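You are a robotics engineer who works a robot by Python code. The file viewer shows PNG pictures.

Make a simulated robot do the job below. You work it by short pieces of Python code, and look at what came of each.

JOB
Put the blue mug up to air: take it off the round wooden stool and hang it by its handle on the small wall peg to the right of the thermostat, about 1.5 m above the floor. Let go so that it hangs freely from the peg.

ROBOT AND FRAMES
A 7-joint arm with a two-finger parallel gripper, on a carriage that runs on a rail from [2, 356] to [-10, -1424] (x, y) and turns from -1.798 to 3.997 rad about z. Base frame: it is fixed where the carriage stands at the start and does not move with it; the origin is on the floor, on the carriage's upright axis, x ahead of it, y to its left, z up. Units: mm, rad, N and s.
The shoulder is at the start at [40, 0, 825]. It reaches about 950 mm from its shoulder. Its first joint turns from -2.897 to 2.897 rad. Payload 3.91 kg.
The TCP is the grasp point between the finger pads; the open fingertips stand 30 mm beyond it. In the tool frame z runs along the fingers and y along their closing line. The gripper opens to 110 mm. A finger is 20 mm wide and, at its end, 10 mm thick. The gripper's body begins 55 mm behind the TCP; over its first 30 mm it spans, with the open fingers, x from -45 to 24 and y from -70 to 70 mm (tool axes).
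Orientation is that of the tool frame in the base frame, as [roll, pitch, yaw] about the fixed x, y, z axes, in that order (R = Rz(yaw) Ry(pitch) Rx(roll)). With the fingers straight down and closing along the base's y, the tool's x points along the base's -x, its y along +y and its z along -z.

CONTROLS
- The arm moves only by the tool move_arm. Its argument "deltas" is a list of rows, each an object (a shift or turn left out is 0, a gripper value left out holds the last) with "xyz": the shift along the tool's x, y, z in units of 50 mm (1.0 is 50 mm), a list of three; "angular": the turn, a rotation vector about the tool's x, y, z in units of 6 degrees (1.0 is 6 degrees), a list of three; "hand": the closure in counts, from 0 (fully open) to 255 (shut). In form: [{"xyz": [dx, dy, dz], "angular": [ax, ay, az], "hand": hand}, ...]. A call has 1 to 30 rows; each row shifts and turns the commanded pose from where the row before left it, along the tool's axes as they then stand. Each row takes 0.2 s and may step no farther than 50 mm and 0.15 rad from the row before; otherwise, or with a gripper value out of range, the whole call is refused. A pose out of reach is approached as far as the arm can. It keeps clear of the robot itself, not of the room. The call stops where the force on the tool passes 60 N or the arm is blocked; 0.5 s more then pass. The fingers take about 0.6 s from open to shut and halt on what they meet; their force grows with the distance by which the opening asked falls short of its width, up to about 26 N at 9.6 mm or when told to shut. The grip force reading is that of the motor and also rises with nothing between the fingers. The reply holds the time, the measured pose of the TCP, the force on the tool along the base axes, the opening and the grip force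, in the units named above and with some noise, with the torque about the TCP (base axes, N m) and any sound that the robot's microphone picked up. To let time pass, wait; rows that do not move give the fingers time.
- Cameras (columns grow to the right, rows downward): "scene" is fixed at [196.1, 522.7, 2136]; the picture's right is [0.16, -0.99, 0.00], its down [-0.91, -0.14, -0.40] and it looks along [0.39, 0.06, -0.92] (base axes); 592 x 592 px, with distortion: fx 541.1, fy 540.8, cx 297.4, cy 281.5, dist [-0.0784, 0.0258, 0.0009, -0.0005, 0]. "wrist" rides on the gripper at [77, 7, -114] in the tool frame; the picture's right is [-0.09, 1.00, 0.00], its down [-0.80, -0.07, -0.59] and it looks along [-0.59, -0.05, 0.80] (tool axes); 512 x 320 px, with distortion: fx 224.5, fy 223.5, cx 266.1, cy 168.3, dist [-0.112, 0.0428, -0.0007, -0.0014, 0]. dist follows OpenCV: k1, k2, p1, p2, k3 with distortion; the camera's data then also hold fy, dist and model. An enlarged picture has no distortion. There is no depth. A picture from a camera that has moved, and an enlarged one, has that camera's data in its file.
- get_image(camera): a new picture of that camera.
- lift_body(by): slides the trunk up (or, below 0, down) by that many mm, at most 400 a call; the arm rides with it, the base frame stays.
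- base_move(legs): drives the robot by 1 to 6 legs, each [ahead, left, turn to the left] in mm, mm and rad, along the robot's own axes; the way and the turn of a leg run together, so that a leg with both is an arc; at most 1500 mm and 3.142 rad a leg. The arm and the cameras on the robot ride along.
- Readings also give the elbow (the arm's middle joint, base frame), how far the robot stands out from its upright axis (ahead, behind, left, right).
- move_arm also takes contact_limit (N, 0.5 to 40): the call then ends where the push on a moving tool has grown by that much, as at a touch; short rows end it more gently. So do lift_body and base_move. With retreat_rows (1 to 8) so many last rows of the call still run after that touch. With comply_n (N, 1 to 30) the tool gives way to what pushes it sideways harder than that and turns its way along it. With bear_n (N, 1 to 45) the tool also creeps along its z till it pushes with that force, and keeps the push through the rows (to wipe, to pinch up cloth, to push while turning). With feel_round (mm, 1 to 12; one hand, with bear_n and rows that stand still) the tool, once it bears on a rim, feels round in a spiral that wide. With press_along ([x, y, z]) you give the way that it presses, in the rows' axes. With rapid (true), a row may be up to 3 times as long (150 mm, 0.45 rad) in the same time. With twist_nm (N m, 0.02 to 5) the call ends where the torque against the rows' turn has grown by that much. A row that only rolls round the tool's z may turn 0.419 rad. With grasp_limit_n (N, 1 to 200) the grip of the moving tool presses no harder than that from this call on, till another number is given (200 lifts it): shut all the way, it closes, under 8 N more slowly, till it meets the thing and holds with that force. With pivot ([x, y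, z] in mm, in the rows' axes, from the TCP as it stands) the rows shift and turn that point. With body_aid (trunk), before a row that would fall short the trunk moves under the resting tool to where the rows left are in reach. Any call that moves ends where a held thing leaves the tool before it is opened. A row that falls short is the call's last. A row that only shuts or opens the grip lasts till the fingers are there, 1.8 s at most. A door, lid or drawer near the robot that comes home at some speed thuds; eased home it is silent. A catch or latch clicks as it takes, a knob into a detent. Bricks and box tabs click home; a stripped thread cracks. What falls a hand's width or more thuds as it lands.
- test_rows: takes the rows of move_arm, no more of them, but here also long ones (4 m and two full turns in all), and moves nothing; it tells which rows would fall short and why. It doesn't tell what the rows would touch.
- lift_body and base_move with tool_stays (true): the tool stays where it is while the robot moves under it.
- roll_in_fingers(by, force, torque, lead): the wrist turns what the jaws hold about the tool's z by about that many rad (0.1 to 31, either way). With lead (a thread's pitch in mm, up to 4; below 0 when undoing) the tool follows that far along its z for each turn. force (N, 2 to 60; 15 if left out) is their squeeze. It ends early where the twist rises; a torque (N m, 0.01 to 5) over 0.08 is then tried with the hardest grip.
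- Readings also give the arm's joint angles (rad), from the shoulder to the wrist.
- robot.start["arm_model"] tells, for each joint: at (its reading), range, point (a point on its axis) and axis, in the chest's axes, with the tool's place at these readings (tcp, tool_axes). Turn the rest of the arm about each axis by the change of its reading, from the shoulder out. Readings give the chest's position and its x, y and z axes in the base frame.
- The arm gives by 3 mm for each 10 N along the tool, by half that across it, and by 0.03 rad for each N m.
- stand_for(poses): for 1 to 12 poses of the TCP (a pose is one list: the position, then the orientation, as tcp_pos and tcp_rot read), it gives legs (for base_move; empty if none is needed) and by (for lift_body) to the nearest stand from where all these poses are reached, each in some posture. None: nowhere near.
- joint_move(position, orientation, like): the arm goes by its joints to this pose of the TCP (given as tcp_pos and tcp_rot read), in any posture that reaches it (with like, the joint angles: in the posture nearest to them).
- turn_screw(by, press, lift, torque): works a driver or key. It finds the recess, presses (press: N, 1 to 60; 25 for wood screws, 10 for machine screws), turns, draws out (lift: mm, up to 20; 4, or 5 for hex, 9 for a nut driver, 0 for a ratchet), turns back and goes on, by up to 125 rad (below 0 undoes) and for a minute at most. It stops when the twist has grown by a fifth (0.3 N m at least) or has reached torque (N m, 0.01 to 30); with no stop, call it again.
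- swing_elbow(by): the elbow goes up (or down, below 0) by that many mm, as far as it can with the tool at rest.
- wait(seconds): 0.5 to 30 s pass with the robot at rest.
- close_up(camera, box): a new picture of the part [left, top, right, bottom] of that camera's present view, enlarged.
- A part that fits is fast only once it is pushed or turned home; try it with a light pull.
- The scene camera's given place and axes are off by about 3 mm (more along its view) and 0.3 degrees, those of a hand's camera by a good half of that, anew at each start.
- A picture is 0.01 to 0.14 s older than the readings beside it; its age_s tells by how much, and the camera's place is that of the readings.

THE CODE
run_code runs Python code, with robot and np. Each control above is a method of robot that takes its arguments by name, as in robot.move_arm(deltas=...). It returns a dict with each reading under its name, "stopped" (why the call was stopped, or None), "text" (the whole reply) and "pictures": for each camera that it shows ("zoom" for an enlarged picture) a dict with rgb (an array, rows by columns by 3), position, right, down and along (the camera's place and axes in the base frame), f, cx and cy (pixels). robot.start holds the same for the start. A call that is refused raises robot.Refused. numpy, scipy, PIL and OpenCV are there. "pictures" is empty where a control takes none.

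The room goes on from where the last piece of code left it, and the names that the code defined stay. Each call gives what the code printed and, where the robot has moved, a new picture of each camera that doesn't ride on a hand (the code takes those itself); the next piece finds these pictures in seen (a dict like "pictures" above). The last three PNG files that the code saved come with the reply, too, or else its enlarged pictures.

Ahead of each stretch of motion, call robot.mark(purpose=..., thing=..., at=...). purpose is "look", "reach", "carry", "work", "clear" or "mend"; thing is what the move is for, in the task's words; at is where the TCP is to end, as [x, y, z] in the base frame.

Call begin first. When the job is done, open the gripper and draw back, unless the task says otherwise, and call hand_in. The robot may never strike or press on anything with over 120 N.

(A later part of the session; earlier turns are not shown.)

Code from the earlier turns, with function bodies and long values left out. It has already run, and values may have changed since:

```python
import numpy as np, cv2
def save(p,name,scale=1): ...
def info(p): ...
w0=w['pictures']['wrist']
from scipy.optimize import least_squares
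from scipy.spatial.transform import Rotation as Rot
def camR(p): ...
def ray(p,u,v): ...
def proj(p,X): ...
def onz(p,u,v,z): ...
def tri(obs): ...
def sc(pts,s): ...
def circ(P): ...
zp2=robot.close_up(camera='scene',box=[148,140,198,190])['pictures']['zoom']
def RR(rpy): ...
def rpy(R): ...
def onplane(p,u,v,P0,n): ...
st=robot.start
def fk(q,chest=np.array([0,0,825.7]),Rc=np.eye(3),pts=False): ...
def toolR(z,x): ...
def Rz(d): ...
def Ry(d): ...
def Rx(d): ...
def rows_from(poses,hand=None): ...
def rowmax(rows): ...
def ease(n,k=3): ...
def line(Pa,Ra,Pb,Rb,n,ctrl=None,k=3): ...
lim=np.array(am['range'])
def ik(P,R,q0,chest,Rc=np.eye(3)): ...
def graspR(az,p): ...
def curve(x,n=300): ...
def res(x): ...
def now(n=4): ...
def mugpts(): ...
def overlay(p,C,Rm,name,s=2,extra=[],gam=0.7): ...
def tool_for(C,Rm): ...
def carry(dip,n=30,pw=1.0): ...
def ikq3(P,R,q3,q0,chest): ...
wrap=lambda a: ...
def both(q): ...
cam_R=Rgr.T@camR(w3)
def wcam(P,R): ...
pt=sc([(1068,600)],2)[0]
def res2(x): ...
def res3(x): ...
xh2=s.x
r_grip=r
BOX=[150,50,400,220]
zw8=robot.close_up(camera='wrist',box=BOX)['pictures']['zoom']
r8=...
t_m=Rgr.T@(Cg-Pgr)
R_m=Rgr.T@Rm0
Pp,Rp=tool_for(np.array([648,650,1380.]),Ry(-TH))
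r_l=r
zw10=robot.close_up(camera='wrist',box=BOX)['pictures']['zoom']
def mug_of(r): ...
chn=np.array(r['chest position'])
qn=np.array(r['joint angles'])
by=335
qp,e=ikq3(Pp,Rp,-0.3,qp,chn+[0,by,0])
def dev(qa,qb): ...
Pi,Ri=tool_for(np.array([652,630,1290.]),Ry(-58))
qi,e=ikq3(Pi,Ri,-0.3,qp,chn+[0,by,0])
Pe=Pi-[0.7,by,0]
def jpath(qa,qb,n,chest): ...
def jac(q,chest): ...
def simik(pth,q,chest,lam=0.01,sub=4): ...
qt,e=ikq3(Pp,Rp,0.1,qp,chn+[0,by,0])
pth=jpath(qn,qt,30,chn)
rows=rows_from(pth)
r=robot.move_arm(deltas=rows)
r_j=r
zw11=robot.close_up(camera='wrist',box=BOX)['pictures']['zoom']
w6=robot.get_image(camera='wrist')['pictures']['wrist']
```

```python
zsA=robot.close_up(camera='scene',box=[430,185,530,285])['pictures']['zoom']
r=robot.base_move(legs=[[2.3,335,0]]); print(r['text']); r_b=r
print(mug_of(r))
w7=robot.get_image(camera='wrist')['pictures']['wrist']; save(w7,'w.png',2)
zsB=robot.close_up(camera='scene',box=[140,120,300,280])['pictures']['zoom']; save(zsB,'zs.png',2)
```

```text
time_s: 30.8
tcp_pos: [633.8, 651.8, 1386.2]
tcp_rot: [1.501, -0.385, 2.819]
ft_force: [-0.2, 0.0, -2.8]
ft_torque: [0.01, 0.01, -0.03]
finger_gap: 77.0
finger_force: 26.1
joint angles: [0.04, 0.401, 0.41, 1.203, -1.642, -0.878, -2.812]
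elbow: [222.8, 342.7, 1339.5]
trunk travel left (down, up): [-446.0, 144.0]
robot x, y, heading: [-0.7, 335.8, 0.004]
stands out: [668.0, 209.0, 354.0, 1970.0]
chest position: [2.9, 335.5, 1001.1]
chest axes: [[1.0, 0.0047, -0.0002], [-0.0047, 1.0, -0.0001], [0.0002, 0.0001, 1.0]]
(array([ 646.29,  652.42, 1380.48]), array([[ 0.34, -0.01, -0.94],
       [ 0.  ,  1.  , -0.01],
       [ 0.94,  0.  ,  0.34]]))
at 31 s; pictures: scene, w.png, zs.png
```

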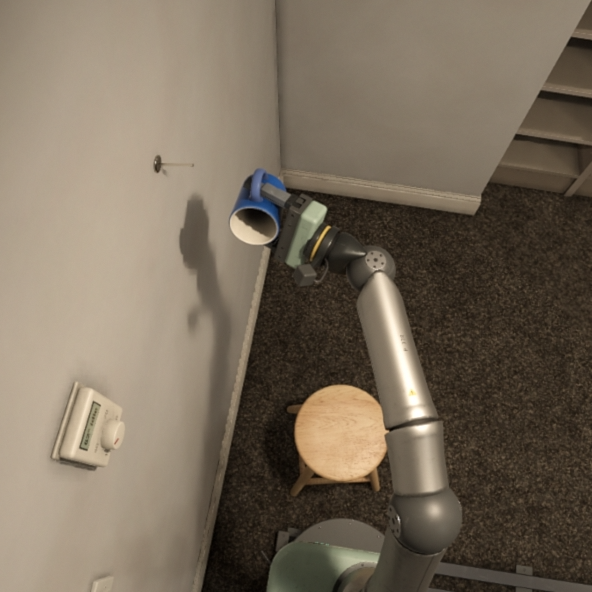

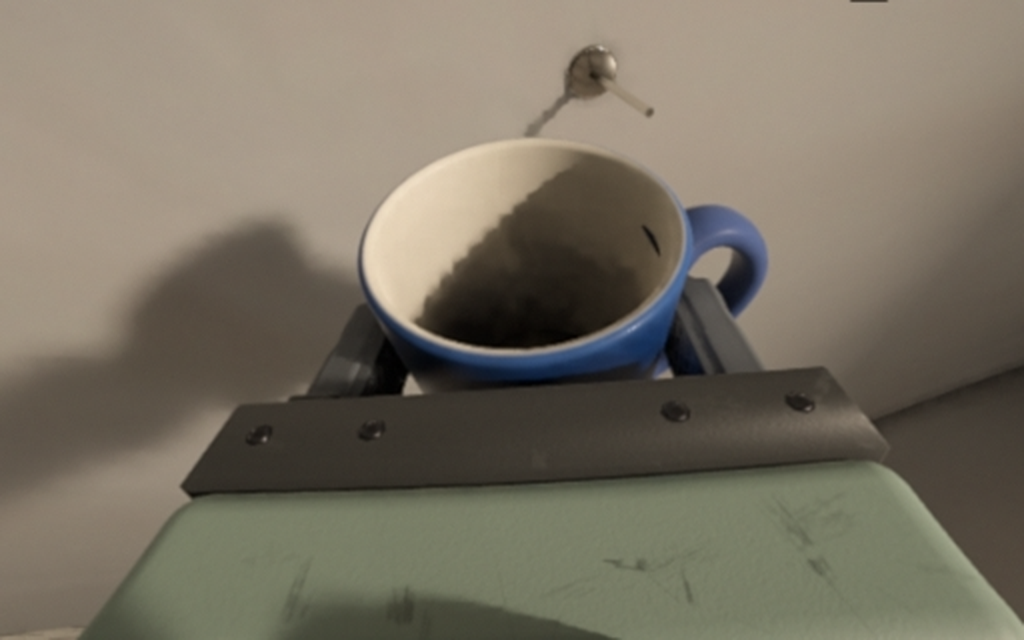

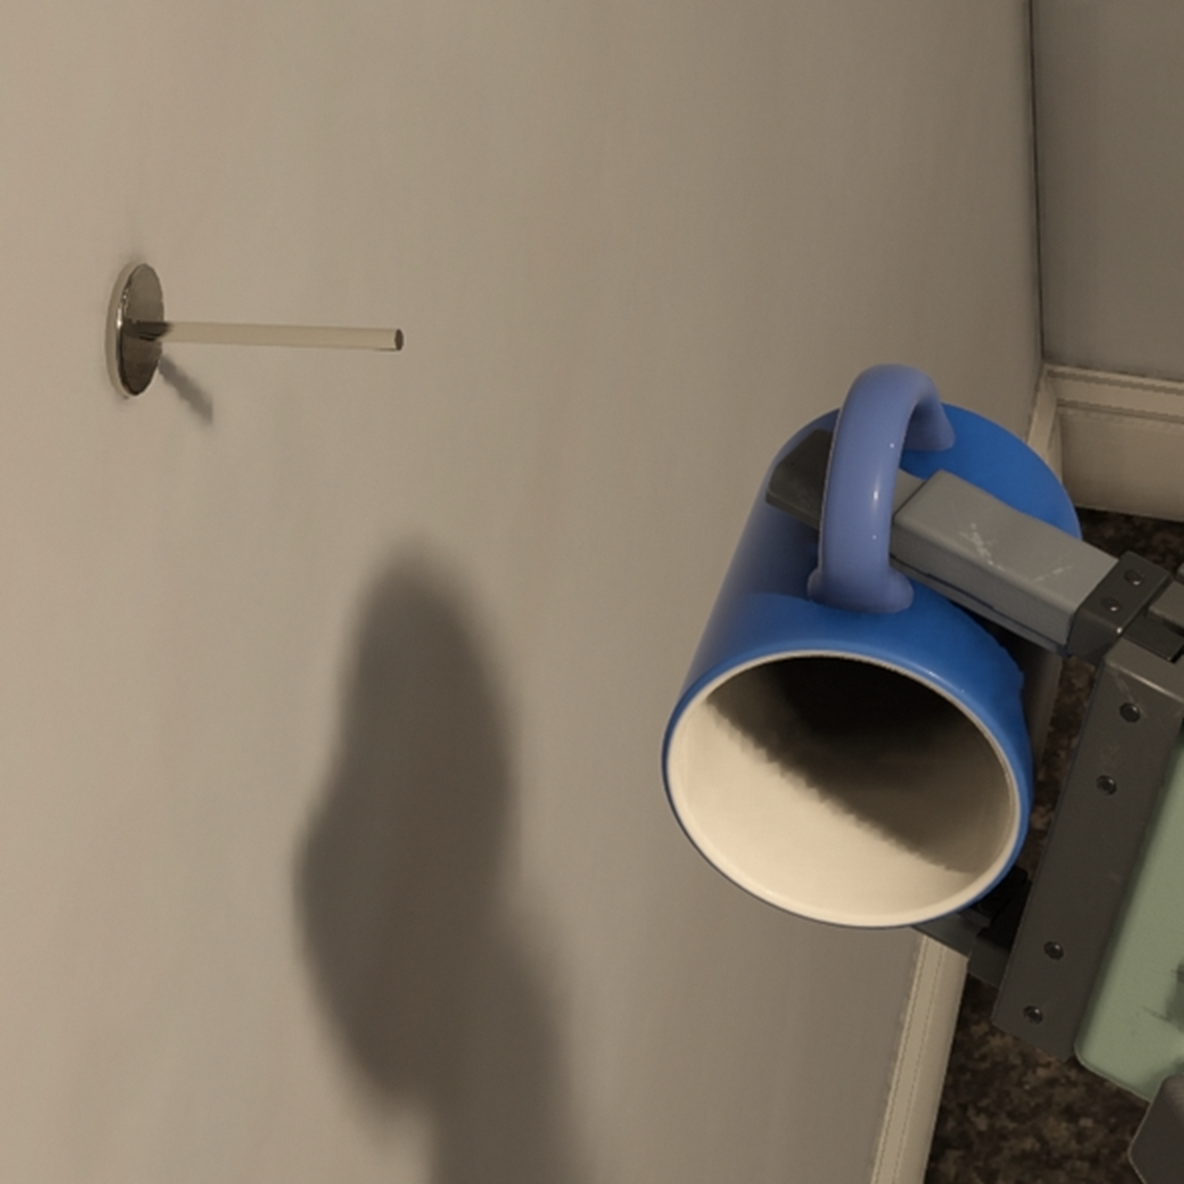

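```python
zwp=robot.close_up(camera='wrist',box=[265,12,350,66])['pictures']['zoom']; save(zwp,'zwp.png',2.5)
zw12=robot.close_up(camera='wrist',box=BOX)['pictures']['zoom']
Pb,Rb=np.array(r_b['tcp_pos']),RR(r_b['tcp_rot'])
for p,rr in ((w0,st),(zw8,r_grip),(zw10,r_l),(zw11,r_j),(zw12,r_b),(zwp,r_b),(w7,r_b)):
    R=RR(rr['tcp_rot']); print(R.T@(p['position']-rr['tcp_pos']),np.degrees(Rot.from_matrix(cam_R.T@R.T@camR(p)).as_rotvec()),p['f'],p['cx'],p['cy'])
overlay(zw12,*mug_of(r_b),'o.png',2.5)
overlay(zsB,*mug_of(r_b),'o2.png',2)
```

```text
[  76.41    5.95 -112.8 ] [ 0.06 -0.01 -0.09] 224.5 266.1 168.3
[  77.04    5.9  -113.91] [ 0.16 -0.07 -0.03] 398.0 237.7 223.6
[  77.47    7.55 -111.85] [-0.02 -0.11 -0.17] 398.0 237.7 223.6
[  76.18    5.88 -115.28] [ 0.2  -0.08 -0.12] 398.0 237.7 223.6
[  77.04    6.92 -113.41] [-0.07 -0.11 -0.08] 398.0 237.7 223.6
[  77.04    6.92 -113.41] [-0.07 -0.11 -0.08] 1169.1 26.4 866.9
[  77.04    6.92 -113.41] [-0.07 -0.11 -0.08] 224.5 266.1 168.3
at 31 s; pictures: zwp.png, o.png, o2.png
```

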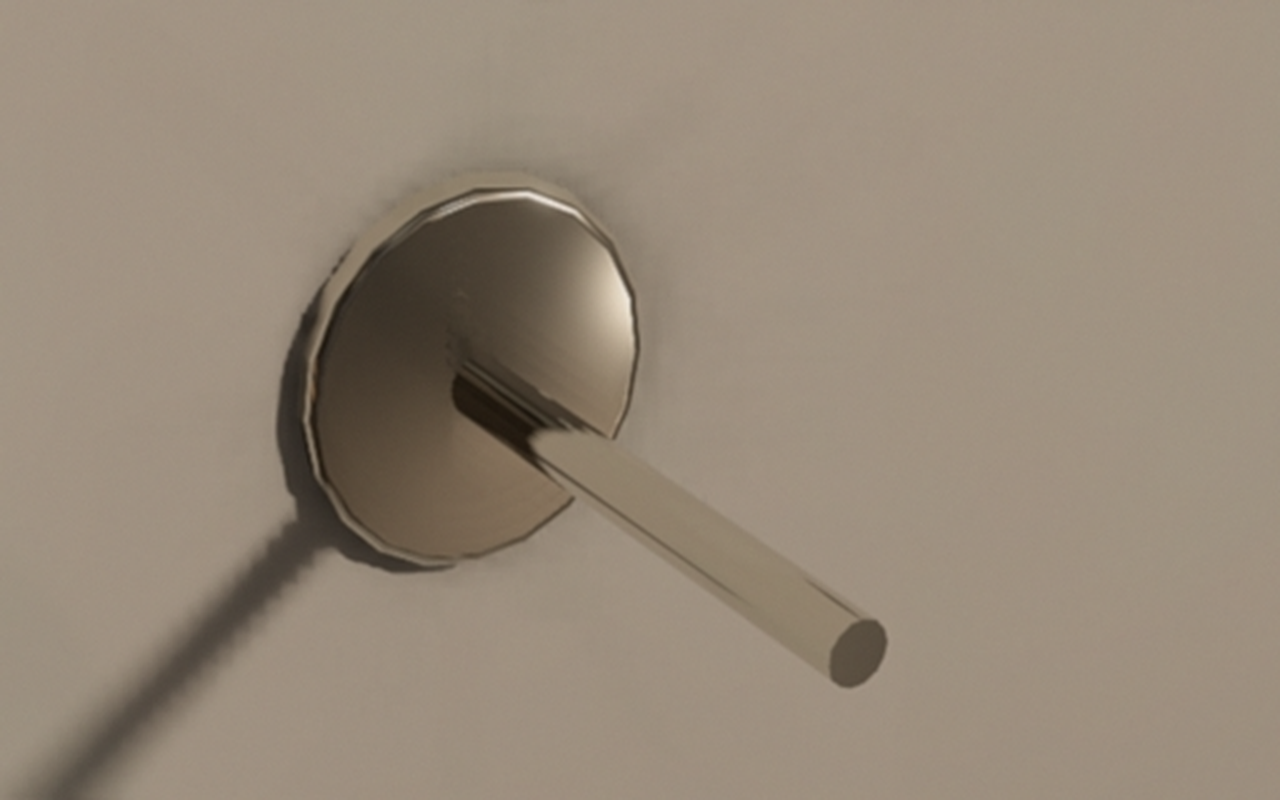

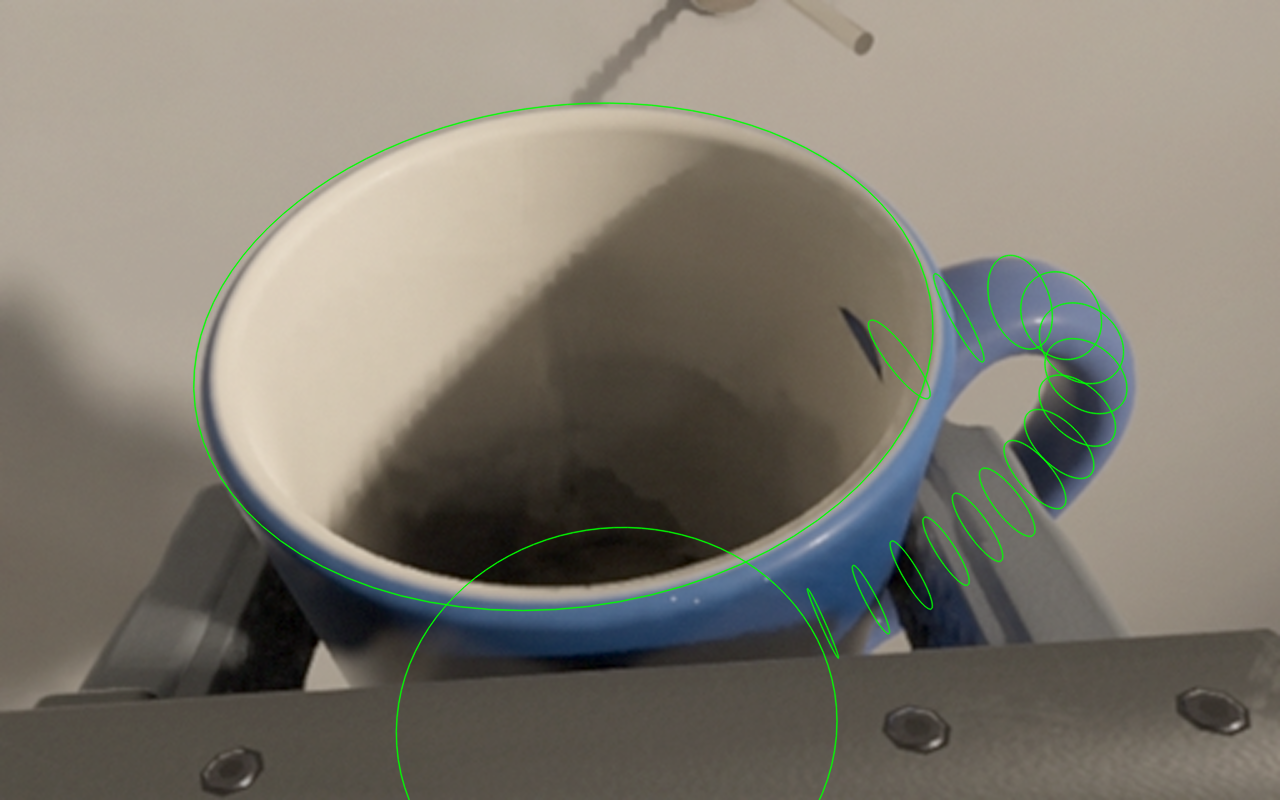

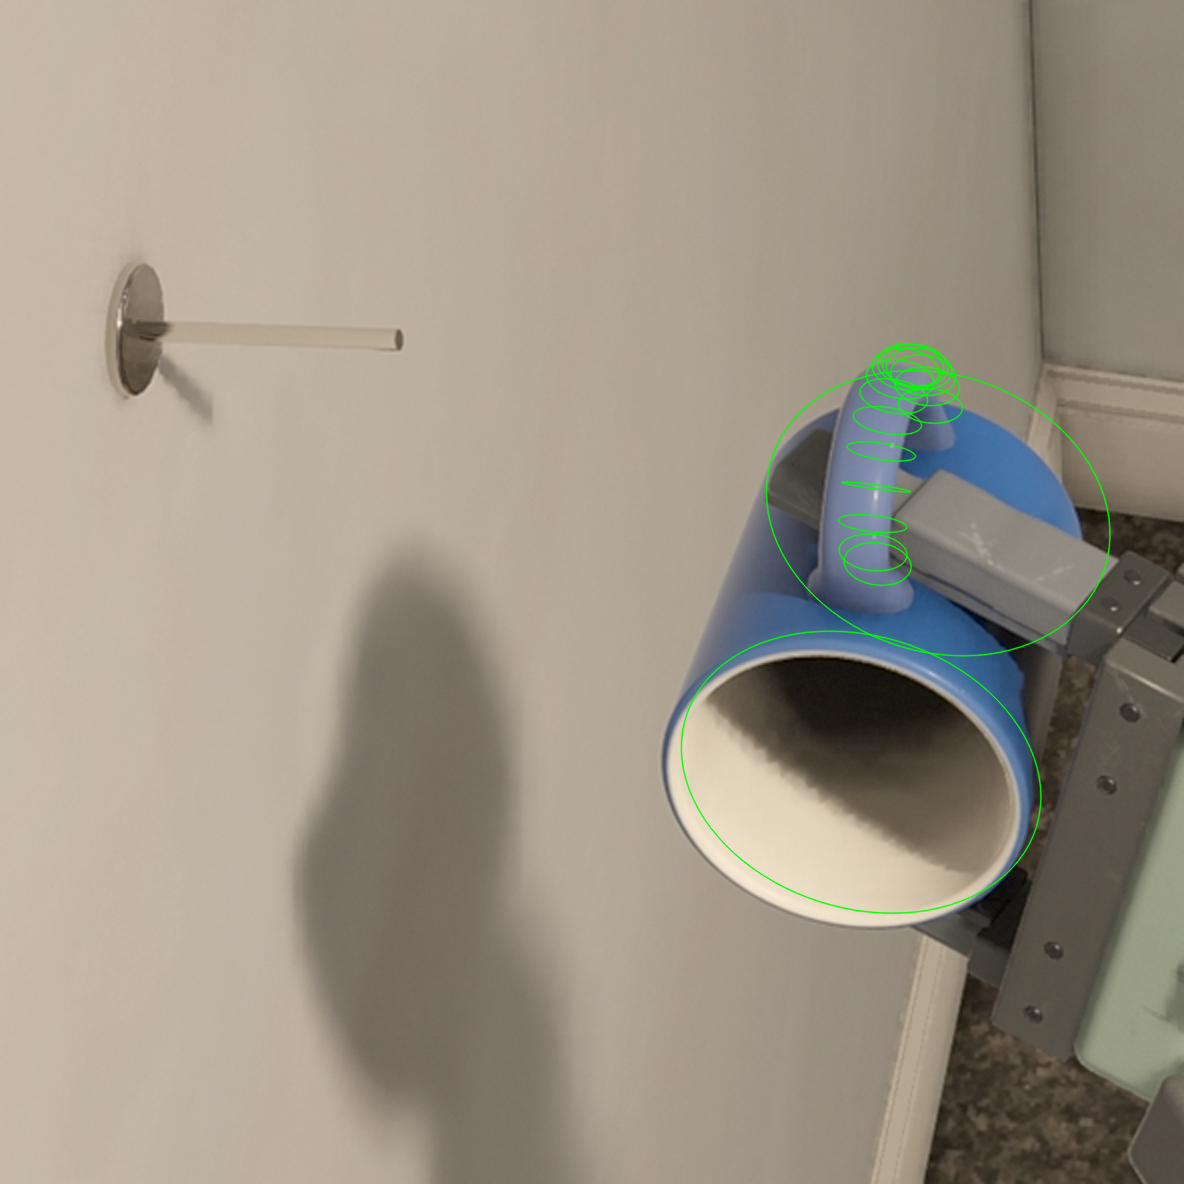

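```python
cam_t=np.array([76.9,6.7,-113.7]); cam_R=cam_R@Rot.from_rotvec(np.radians([0.05,-0.07,-0.08])).as_matrix()
def attool(p,P,R):
    c=dict(p); M=R@cam_R; c.update(position=P+R@cam_t,right=M[:,0],down=M[:,1],along=M[:,2]); return c
def rotcam(p,rv):
    c=dict(p); M=camR(p)@Rot.from_rotvec(np.r_[rv,0]).as_matrix(); c.update(right=M[:,0],down=M[:,1],along=M[:,2]); return c
hcf=curve(xh2,400)-[0,492]; HC=np.c_[hcf[:,0],np.zeros(400),hcf[:,1]]; ha,hb=xh2[9:11]
def hres(p,uvs,C,Rm):
    out=[]
    for u,v in uvs:
        M=np.diag([1,hb/ha,1])@Rm.T; o=M@(p['position']-C); d=M@ray(p,u,v); d/=np.linalg.norm(d)
        out.append(np.linalg.norm(np.cross(HC-o,d),axis=1).min()-hb)
    return np.array(out)
def rres(p,uvs,C,Rm,rr=38.7):
    c=C+51.8*Rm[:,2]; return np.array([np.linalg.norm(onplane(p,u,v,c,Rm[:,2])-c)-rr for u,v in uvs])
hw=sc([(970,260),(1010,254),(1060,267),(1110,305),(1136,375),(1122,440),(1085,490),(975,372),(1000,358),(1030,353),(1047,375),(1035,410),(1015,438)],2.5)
rsB=sc([(667,760),(690,697),(750,659),(820,651),(900,670),(980,722),(1019,810),(995,880),(930,919),(860,926),(780,906),(700,846)],2)
hsB=sc([(890,364),(855,382),(835,430),(825,490),(818,550),(891,550),(898,470),(910,415),(928,378)],2)
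def f(x):
    Rm_=R_m@Rot.from_rotvec(x[3:6]).as_matrix(); t=t_m+x[:3]; C=Pb+Rb@t; Rm=Rb@Rm_
    w=attool(zw12,Pb,Rb); s_=rotcam(zsB,x[6:8])
    return np.r_[hres(w,hw,C,Rm),rres(w,r8,C,Rm),hres(s_,hsB,C,Rm),rres(s_,rsB,C,Rm),x[3:6]*30]
s=least_squares(f,np.r_[np.zeros(6),0.004,0.004],x_scale=[1,1,1,.02,.02,.02,.002,.002]); print(s.x[:3],np.degrees(s.x[3:]),s.fun)
t_m2=t_m+s.x[:3]; R_m2=R_m@Rot.from_rotvec(s.x[3:6]).as_matrix(); srv=s.x[6:8]; print(t_m2,R_m2)
w=attool(zwp,Pb,Rb)
Tip,e=tri([(w,*sc([(858,653)],2.5)[0]),(rotcam(zp2,srv),*pt)]); print('tip',Tip,e)
Base,e=tri([(w,*sc([(477,381)],2.5)[0]),(rotcam(zp2,srv),*sc([(254,571)],2)[0])]); print('base',Base,e)
print(Tip-Base,np.linalg.norm(Tip-Base))
```

```text
[-0.37  0.77 -0.62] [-0.81  0.01  0.04  0.26  0.25] [ 0.23  0.15 -0.27 -0.14  0.11  0.22 -0.19  0.14 -0.02  0.17  0.05  0.04
  0.22 -0.78  0.03  0.62  1.09  0.64 -1.01 -1.27  0.26  0.91  0.72  0.57
  0.21 -0.09 -0.23 -0.96 -1.16  0.09  0.53  0.32  0.6   0.09 -0.32 -3.54
 -1.16 -0.26 -0.01 -0.24 -0.6  -0.96 -0.38 -0.61 -0.56 -0.79 -0.74 -0.63
 -0.54 -0.42  0.    0.02]
[-13.32  -0.47   3.85] [[ 0.05  0.29  0.96]
 [ 0.98 -0.19  0.  ]
 [ 0.18  0.94 -0.29]]
tip [ 656.13  751.81 1459.47] [0.33, 0.33]
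base [ 656.53  808.92 1449.6 ] [0.2, 0.2]
[ -0.4  -57.12   9.87] 57.96443516772926
at 31 s; pictures: none, as the robot has not moved
```

```python
t_m,R_m=t_m2,R_m2
pd=(Base-Tip)/np.linalg.norm(Base-Tip)
Rmh=Rx(-3)@Ry(-70); aim=np.array([59.3,0,20.5])
def pose_at(s_,aim=aim): return tool_for(Tip+s_*pd-Rmh@aim,Rmh)
PEG=Tip+np.linspace(0,58,117)[:,None]*pd
def boxd(X,lo,hi): return np.linalg.norm(np.maximum(0,np.maximum(np.array(lo)-X,X-np.array(hi))),axis=1).min()
def clear(P,R,gap=77):
    X=(PEG-P)@R; g=gap/2
    C,Rm=P+R@t_m,R@R_m; Xm=(PEG-C)@Rm
    dh=np.linalg.norm((Xm*[1,hb/ha,1])[:,None]-HC[None],axis=2).min()-hb-2.2
    a=np.linspace(0,6.3,60); body=np.r_[np.c_[40.6*np.cos(a),40.6*np.sin(a),np.full(60,50)],np.c_[39.6*np.cos(a),39.6*np.sin(a),np.full(60,-40)]]
    return dict(thin=round(boxd(X,[-10,g,3],[10,g+10,30])-2.2,1),thick=round(boxd(X,[-10,g,-55],[10,g+14,3])-2.2,1),handle=round(dh,1),wall_mug=round(811.5-(C+body@Rm.T)[:,1].max(),1),wall_fing=round(811.5-(P+R@[10,-g-10,30])[1],1))
for s_ in (-50,-40,-30,-20,-10,-5,0,10,18.5):
    P,R=pose_at(s_); print(s_,P,(proj(attool(zw12,P,R),Tip)+.5)*2.5,{k:float(v) for k,v in clear(P,R).items()})
P,R=pose_at(18.5,np.array([63.4,0,20])); print(P,clear(P,R),clear(P,R,86))
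```

```text
-50 [ 641.9   699.66 1410.52] [[841.47 211.96]] {'thin': 25.1, 'thick': 50.9, 'handle': 30.0, 'wall_mug': 70.8, 'wall_fing': 73.8}
-40 [ 641.97  709.51 1408.81] [[870.43 243.07]] {'thin': 15.7, 'thick': 41.3, 'handle': 23.6, 'wall_mug': 60.9, 'wall_fing': 63.9}
-30 [ 642.04  719.36 1407.11] [[901.73 276.67]] {'thin': 6.9, 'thick': 31.8, 'handle': 17.4, 'wall_mug': 51.1, 'wall_fing': 54.1}
-20 [ 642.11  729.22 1405.41] [[935.65 313.1 ]] {'thin': 3.2, 'thick': 22.2, 'handle': 11.6, 'wall_mug': 41.2, 'wall_fing': 44.2}
-10 [ 642.18  739.07 1403.71] [[972.54 352.72]] {'thin': 3.2, 'thick': 12.9, 'handle': 6.6, 'wall_mug': 31.4, 'wall_fing': 34.4}
-5 [ 642.21  744.   1402.85] [[992.22 373.87]] {'thin': 3.2, 'thick': 8.7, 'handle': 4.7, 'wall_mug': 26.4, 'wall_fing': 29.4}
0 [ 642.25  748.92 1402.  ] [[1012.81  395.98]] {'thin': 3.2, 'thick': 5.5, 'handle': 3.6, 'wall_mug': 21.5, 'wall_fing': 24.5}
10 [ 642.31  758.78 1400.3 ] [[1056.94  443.38]] {'thin': 3.2, 'thick': 4.5, 'handle': 3.5, 'wall_mug': 11.6, 'wall_fing': 14.7}
18.5 [ 642.37  767.15 1398.85] [[1097.94  487.4 ]] {'thin': 3.2, 'thick': 4.5, 'handle': 3.5, 'wall_mug': 3.3, 'wall_fing': 6.3}
[ 640.5   766.96 1395.18] {'thin': np.float64(5.9), 'thick': np.float64(8.6), 'handle': np.float64(-0.1), 'wall_mug': np.float64(3.5), 'wall_fing': np.float64(6.5)} {'thin': np.float64(2.7), 'thick': np.float64(4.3), 'handle': np.float64(-0.1), 'wall_mug': np.float64(3.5), 'wall_fing': np.float64(5.8)}
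at 31 s; pictures: none, as the robot has not moved
```

```python
Pf,Rf=pose_at(18.5,np.array([63.4,0,20]))
P1,R1=pose_at(-30)
robot.mark(purpose='carry',thing='blue mug',at=[float(x) for x in Pf])
r=robot.move_arm(deltas=rows_from(line(Pb,Rb,P1,R1,8,ctrl=P1-35*pd))); print(P1,r['text']); r_1=r
def look(r):
    P,R=np.array(r['tcp_pos']),RR(r['tcp_rot']); C,Rm=mug_of(r)
    a=robot.close_up(camera='wrist',box=[290,50,410,170])['pictures']['zoom']; b=robot.close_up(camera='scene',box=[140,135,260,255])['pictures']['zoom']
    overlay(attool(a,P,R),C,Rm,'o.png',3,[PEG]); overlay(rotcam(b,srv),C,Rm,'o2.png',2,[PEG])
    t=((C-Tip)@Rm[:,1])/(pd@Rm[:,1]); print('s',t,'peg in mug',Rm.T@(Tip+t*pd-C),clear(P,R))
    return a,b
a1,b1=look(r)
```

```text
[ 642.04  719.36 1407.11] time_s: 33.3
tcp_pos: [642.1, 720.1, 1408.5]
tcp_rot: [1.554, -0.374, 2.802]
ft_force: [-0.3, -0.2, -3.0]
ft_torque: [0.01, 0.06, -0.02]
finger_gap: 77.0
finger_force: 26.0
joint angles: [-0.155, 0.508, 0.347, 0.941, -1.861, -0.791, -2.58]
elbow: [250.4, 383.1, 1312.1]
joints allow a turn about the tool's z of: [5.585, -0.349]
trunk travel left (down, up): [-446.0, 144.0]
robot x, y, heading: [3.6, 334.1, 0.004]
stands out: [677.0, 209.0, 419.0, 1971.0]
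chest position: [2.8, 336.0, 1001.1]
chest axes: [[1.0, 0.0047, -0.0001], [-0.0047, 1.0, 0.0], [0.0001, 0.0, 1.0]]
s -29.21060131204472 peg in mug [57.82 -0.   20.32] {'thin': np.float64(6.0), 'thick': np.float64(30.8), 'handle': np.float64(17.7), 'wall_mug': np.float64(50.2), 'wall_fing': np.float64(53.4)}
at 33 s; pictures: scene, o.png, o2.png
```

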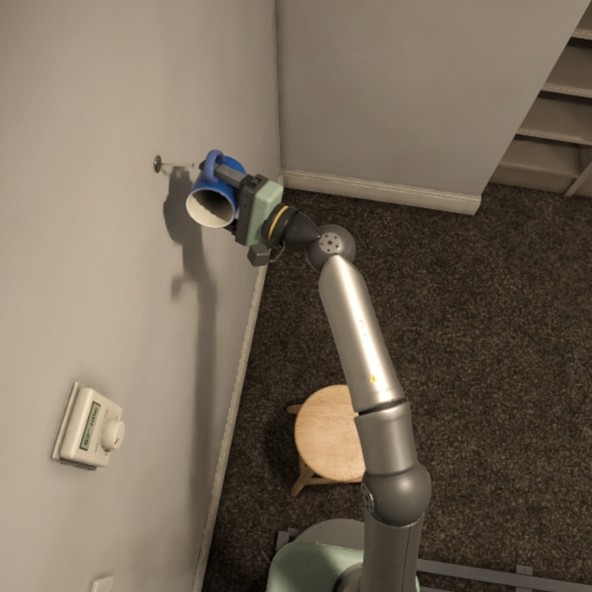

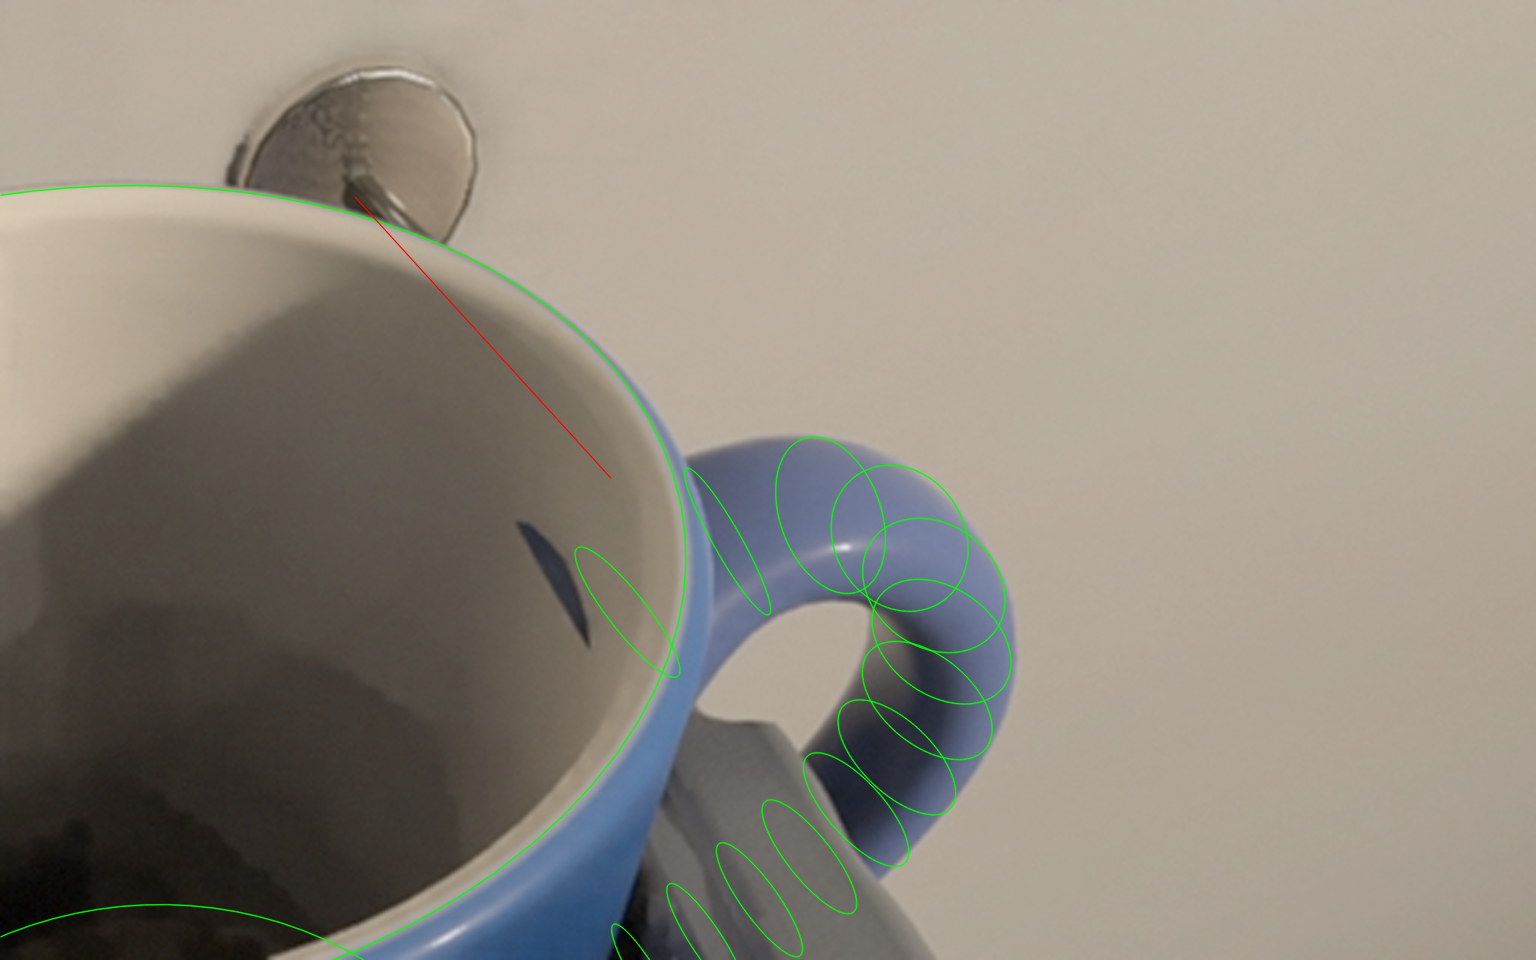

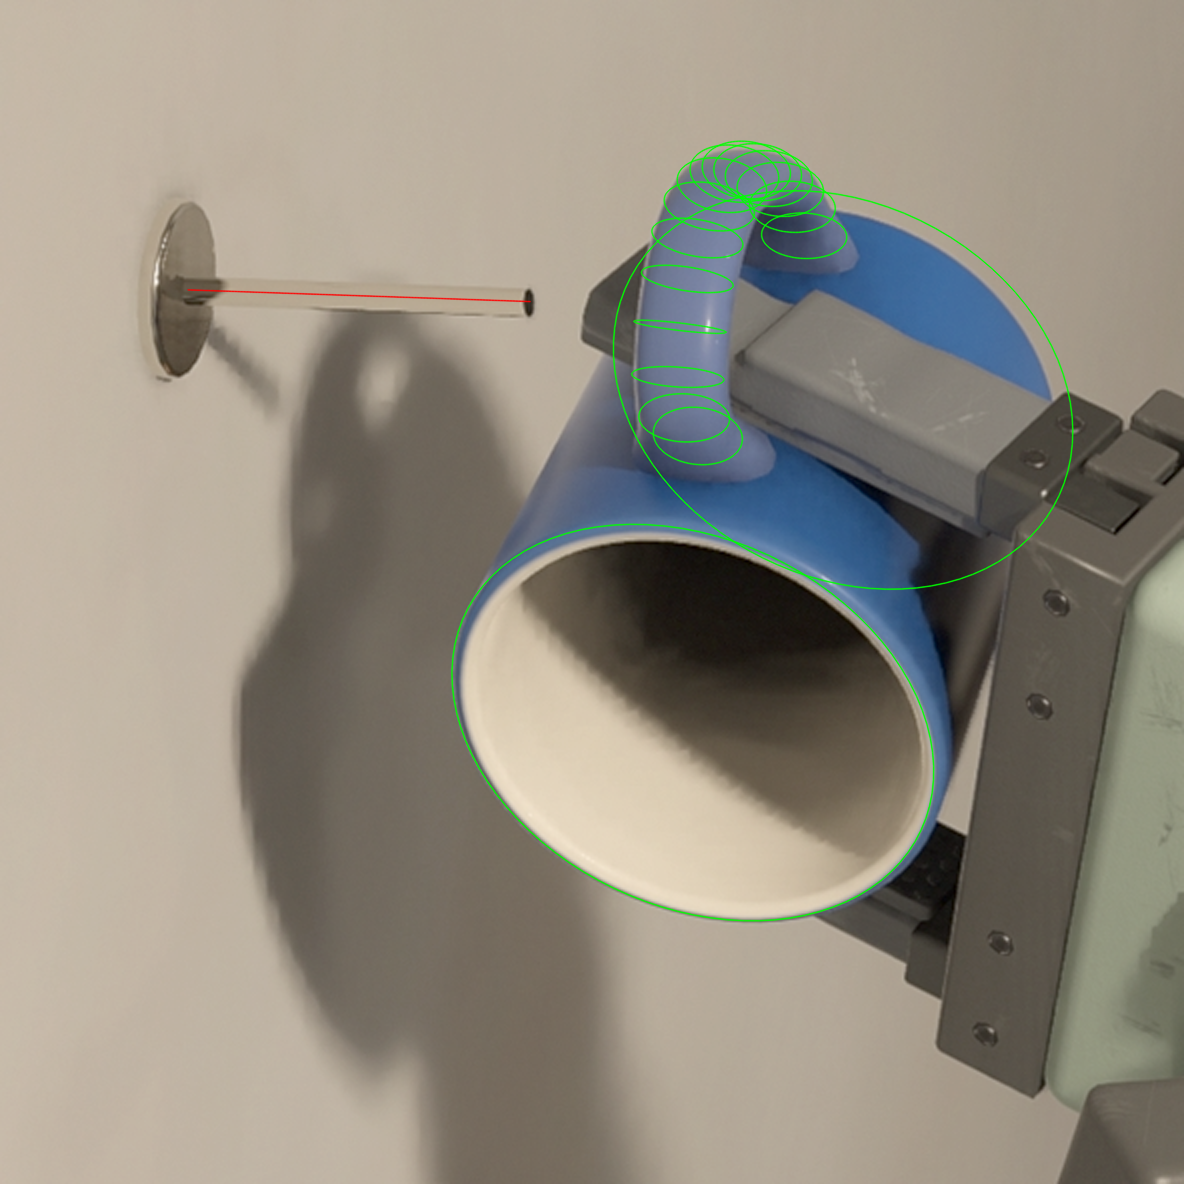

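```python
P2,R2=pose_at(18.3)
r=robot.move_arm(deltas=rows_from(line(P1,R1,P2,R2,12)),contact_limit=4); print(P2,r['text']); r_2=r
a2,b2=look(r)
```

```text
[ 642.37  766.96 1398.89] time_s: 36.1
tcp_pos: [642.7, 768.7, 1399.2]
tcp_rot: [1.556, -0.374, 2.802]
ft_force: [-0.1, 0.3, -1.8]
ft_torque: [0.03, 0.08, -0.01]
finger_gap: 77.0
finger_force: 26.1
joint angles: [-0.258, 0.567, 0.328, 0.866, -1.906, -0.724, -2.545]
elbow: [264.9, 408.6, 1303.3]
joints allow a turn about the tool's z of: [5.585, -0.524]
trunk travel left (down, up): [-446.0, 144.0]
robot x, y, heading: [3.6, 334.1, 0.004]
stands out: [677.0, 209.0, 467.0, 1971.0]
chest position: [2.2, 335.7, 1000.9]
chest axes: [[1.0, 0.0048, -0.0002], [-0.0048, 1.0, -0.0003], [0.0002, 0.0003, 1.0]]
s 20.272495922164044 peg in mug [58.55  0.   20.9 ] {'thin': np.float64(3.1), 'thick': np.float64(3.7), 'handle': np.float64(4.0), 'wall_mug': np.float64(1.6), 'wall_fing': np.float64(4.9)}
at 36 s; pictures: scene, o.png, o2.png
```

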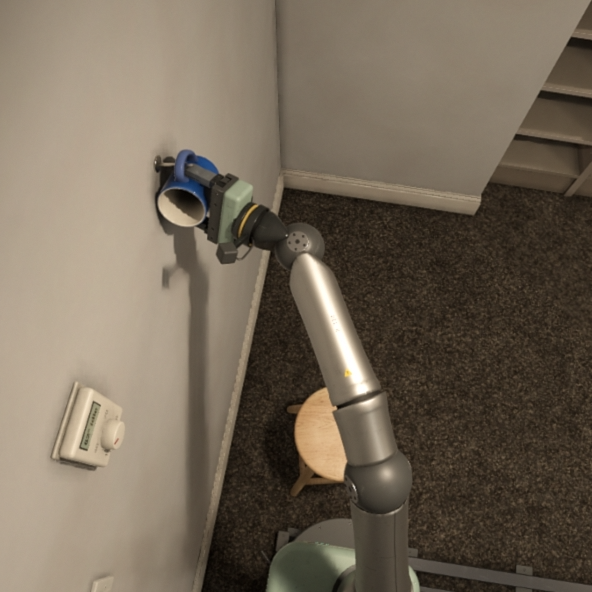

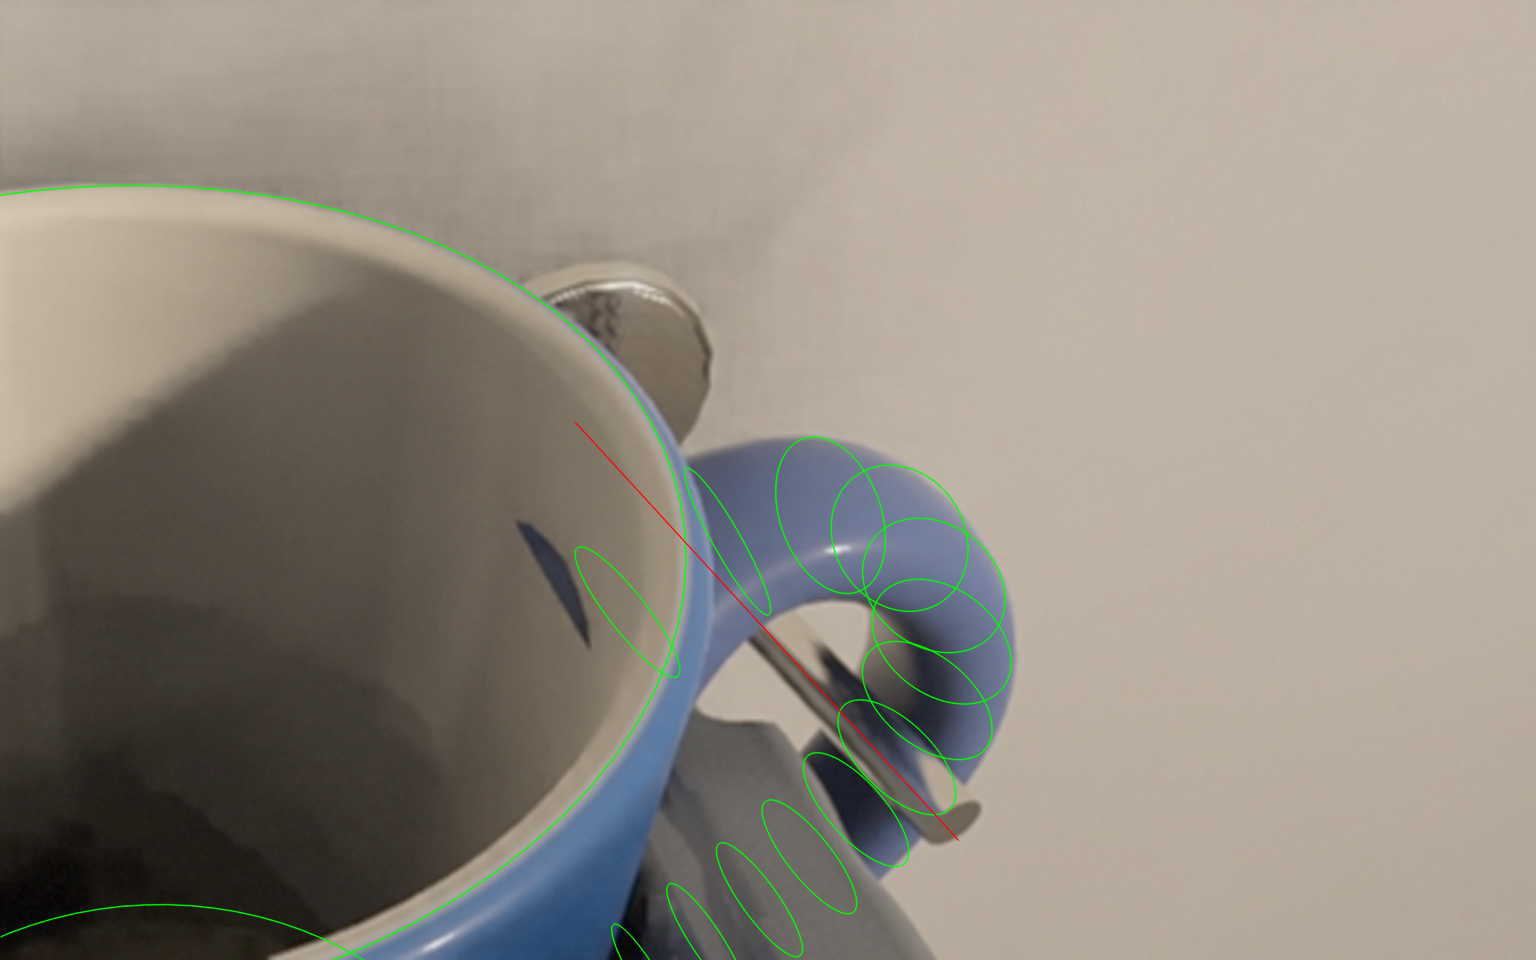

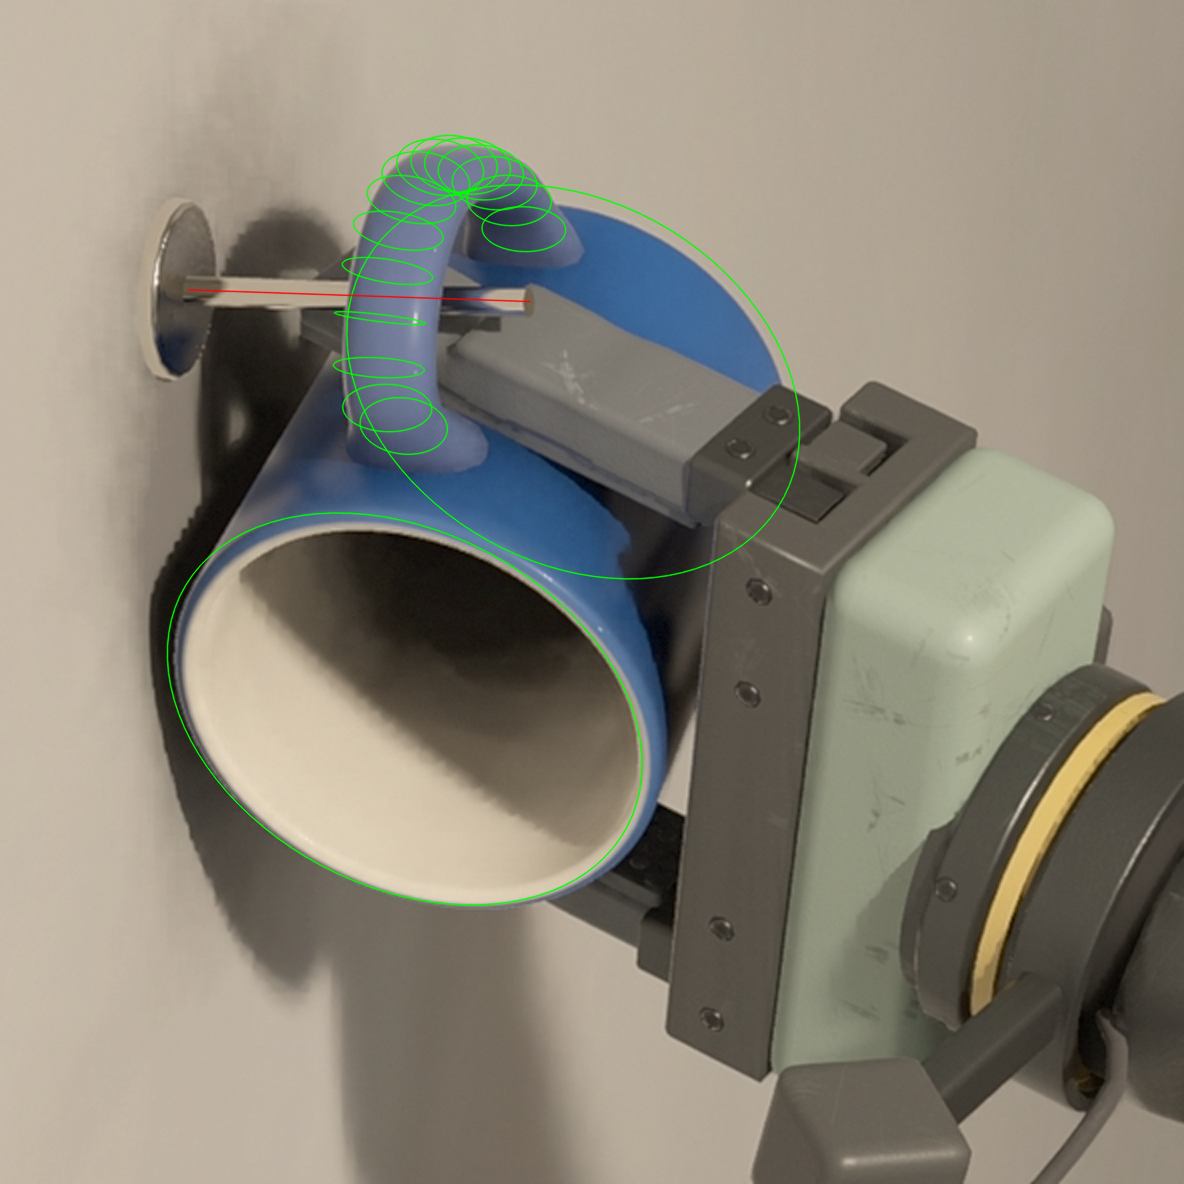

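```python
dn=np.array([-1.9,0,-3.7]); dn/=np.linalg.norm(dn)
r=robot.move_arm(deltas=rows_from(line(P2,R2,P2+5.5*dn,R2,10,k=0)),contact_limit=2.5); print(r['text']); r_3=r
r=robot.wait(seconds=0.5); print(r['text'])
a3,b3=look(r)
```

```text
time_s: 38.6
tcp_pos: [642.4, 767.9, 1396.2]
tcp_rot: [1.556, -0.374, 2.802]
ft_force: [0.7, 0.2, -3.3]
ft_torque: [0.03, 0.04, 0.02]
finger_gap: 77.0
finger_force: 26.5
joint angles: [-0.251, 0.562, 0.335, 0.887, -1.892, -0.719, -2.564]
elbow: [262.6, 409.2, 1303.6]
joints allow a turn about the tool's z of: [5.585, -0.524]
trunk travel left (down, up): [-446.0, 144.0]
robot x, y, heading: [3.6, 334.1, 0.004]
stands out: [677.0, 209.0, 466.0, 1971.0]
chest position: [2.2, 335.5, 1000.9]
chest axes: [[1.0, 0.0047, -0.0002], [-0.0047, 1.0, -0.0001], [0.0002, 0.0001, 1.0]]
stopped in row 10: the force on the tool changed by as much as was asked; the commanded pose now lies on the row's line, as far along as the tool got
time_s: 39.1
tcp_pos: [642.3, 768.0, 1396.3]
tcp_rot: [1.556, -0.374, 2.802]
ft_force: [0.7, -0.4, -2.9]
mean force: [0.12, -0.18, -2.94]
ft_torque: [-0.01, 0.04, -0.01]
finger_gap: 77.0
finger_force: 25.9
joint angles: [-0.251, 0.562, 0.335, 0.887, -1.892, -0.719, -2.564]
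elbow: [262.6, 409.2, 1303.6]
trunk travel left (down, up): [-446.0, 144.0]
robot x, y, heading: [3.6, 334.1, 0.004]
stands out: [677.0, 209.0, 466.0, 1971.0]
chest position: [2.2, 335.5, 1000.9]
chest axes: [[1.0, 0.0047, -0.0002], [-0.0047, 1.0, -0.0001], [0.0002, 0.0001, 1.0]]
s 19.734161774047088 peg in mug [61.5   0.   21.57] {'thin': np.float64(5.5), 'thick': np.float64(6.6), 'handle': np.float64(1.1), 'wall_mug': np.float64(2.3), 'wall_fing': np.float64(5.6)}
at 39 s; pictures: scene, o.png, o2.png
```

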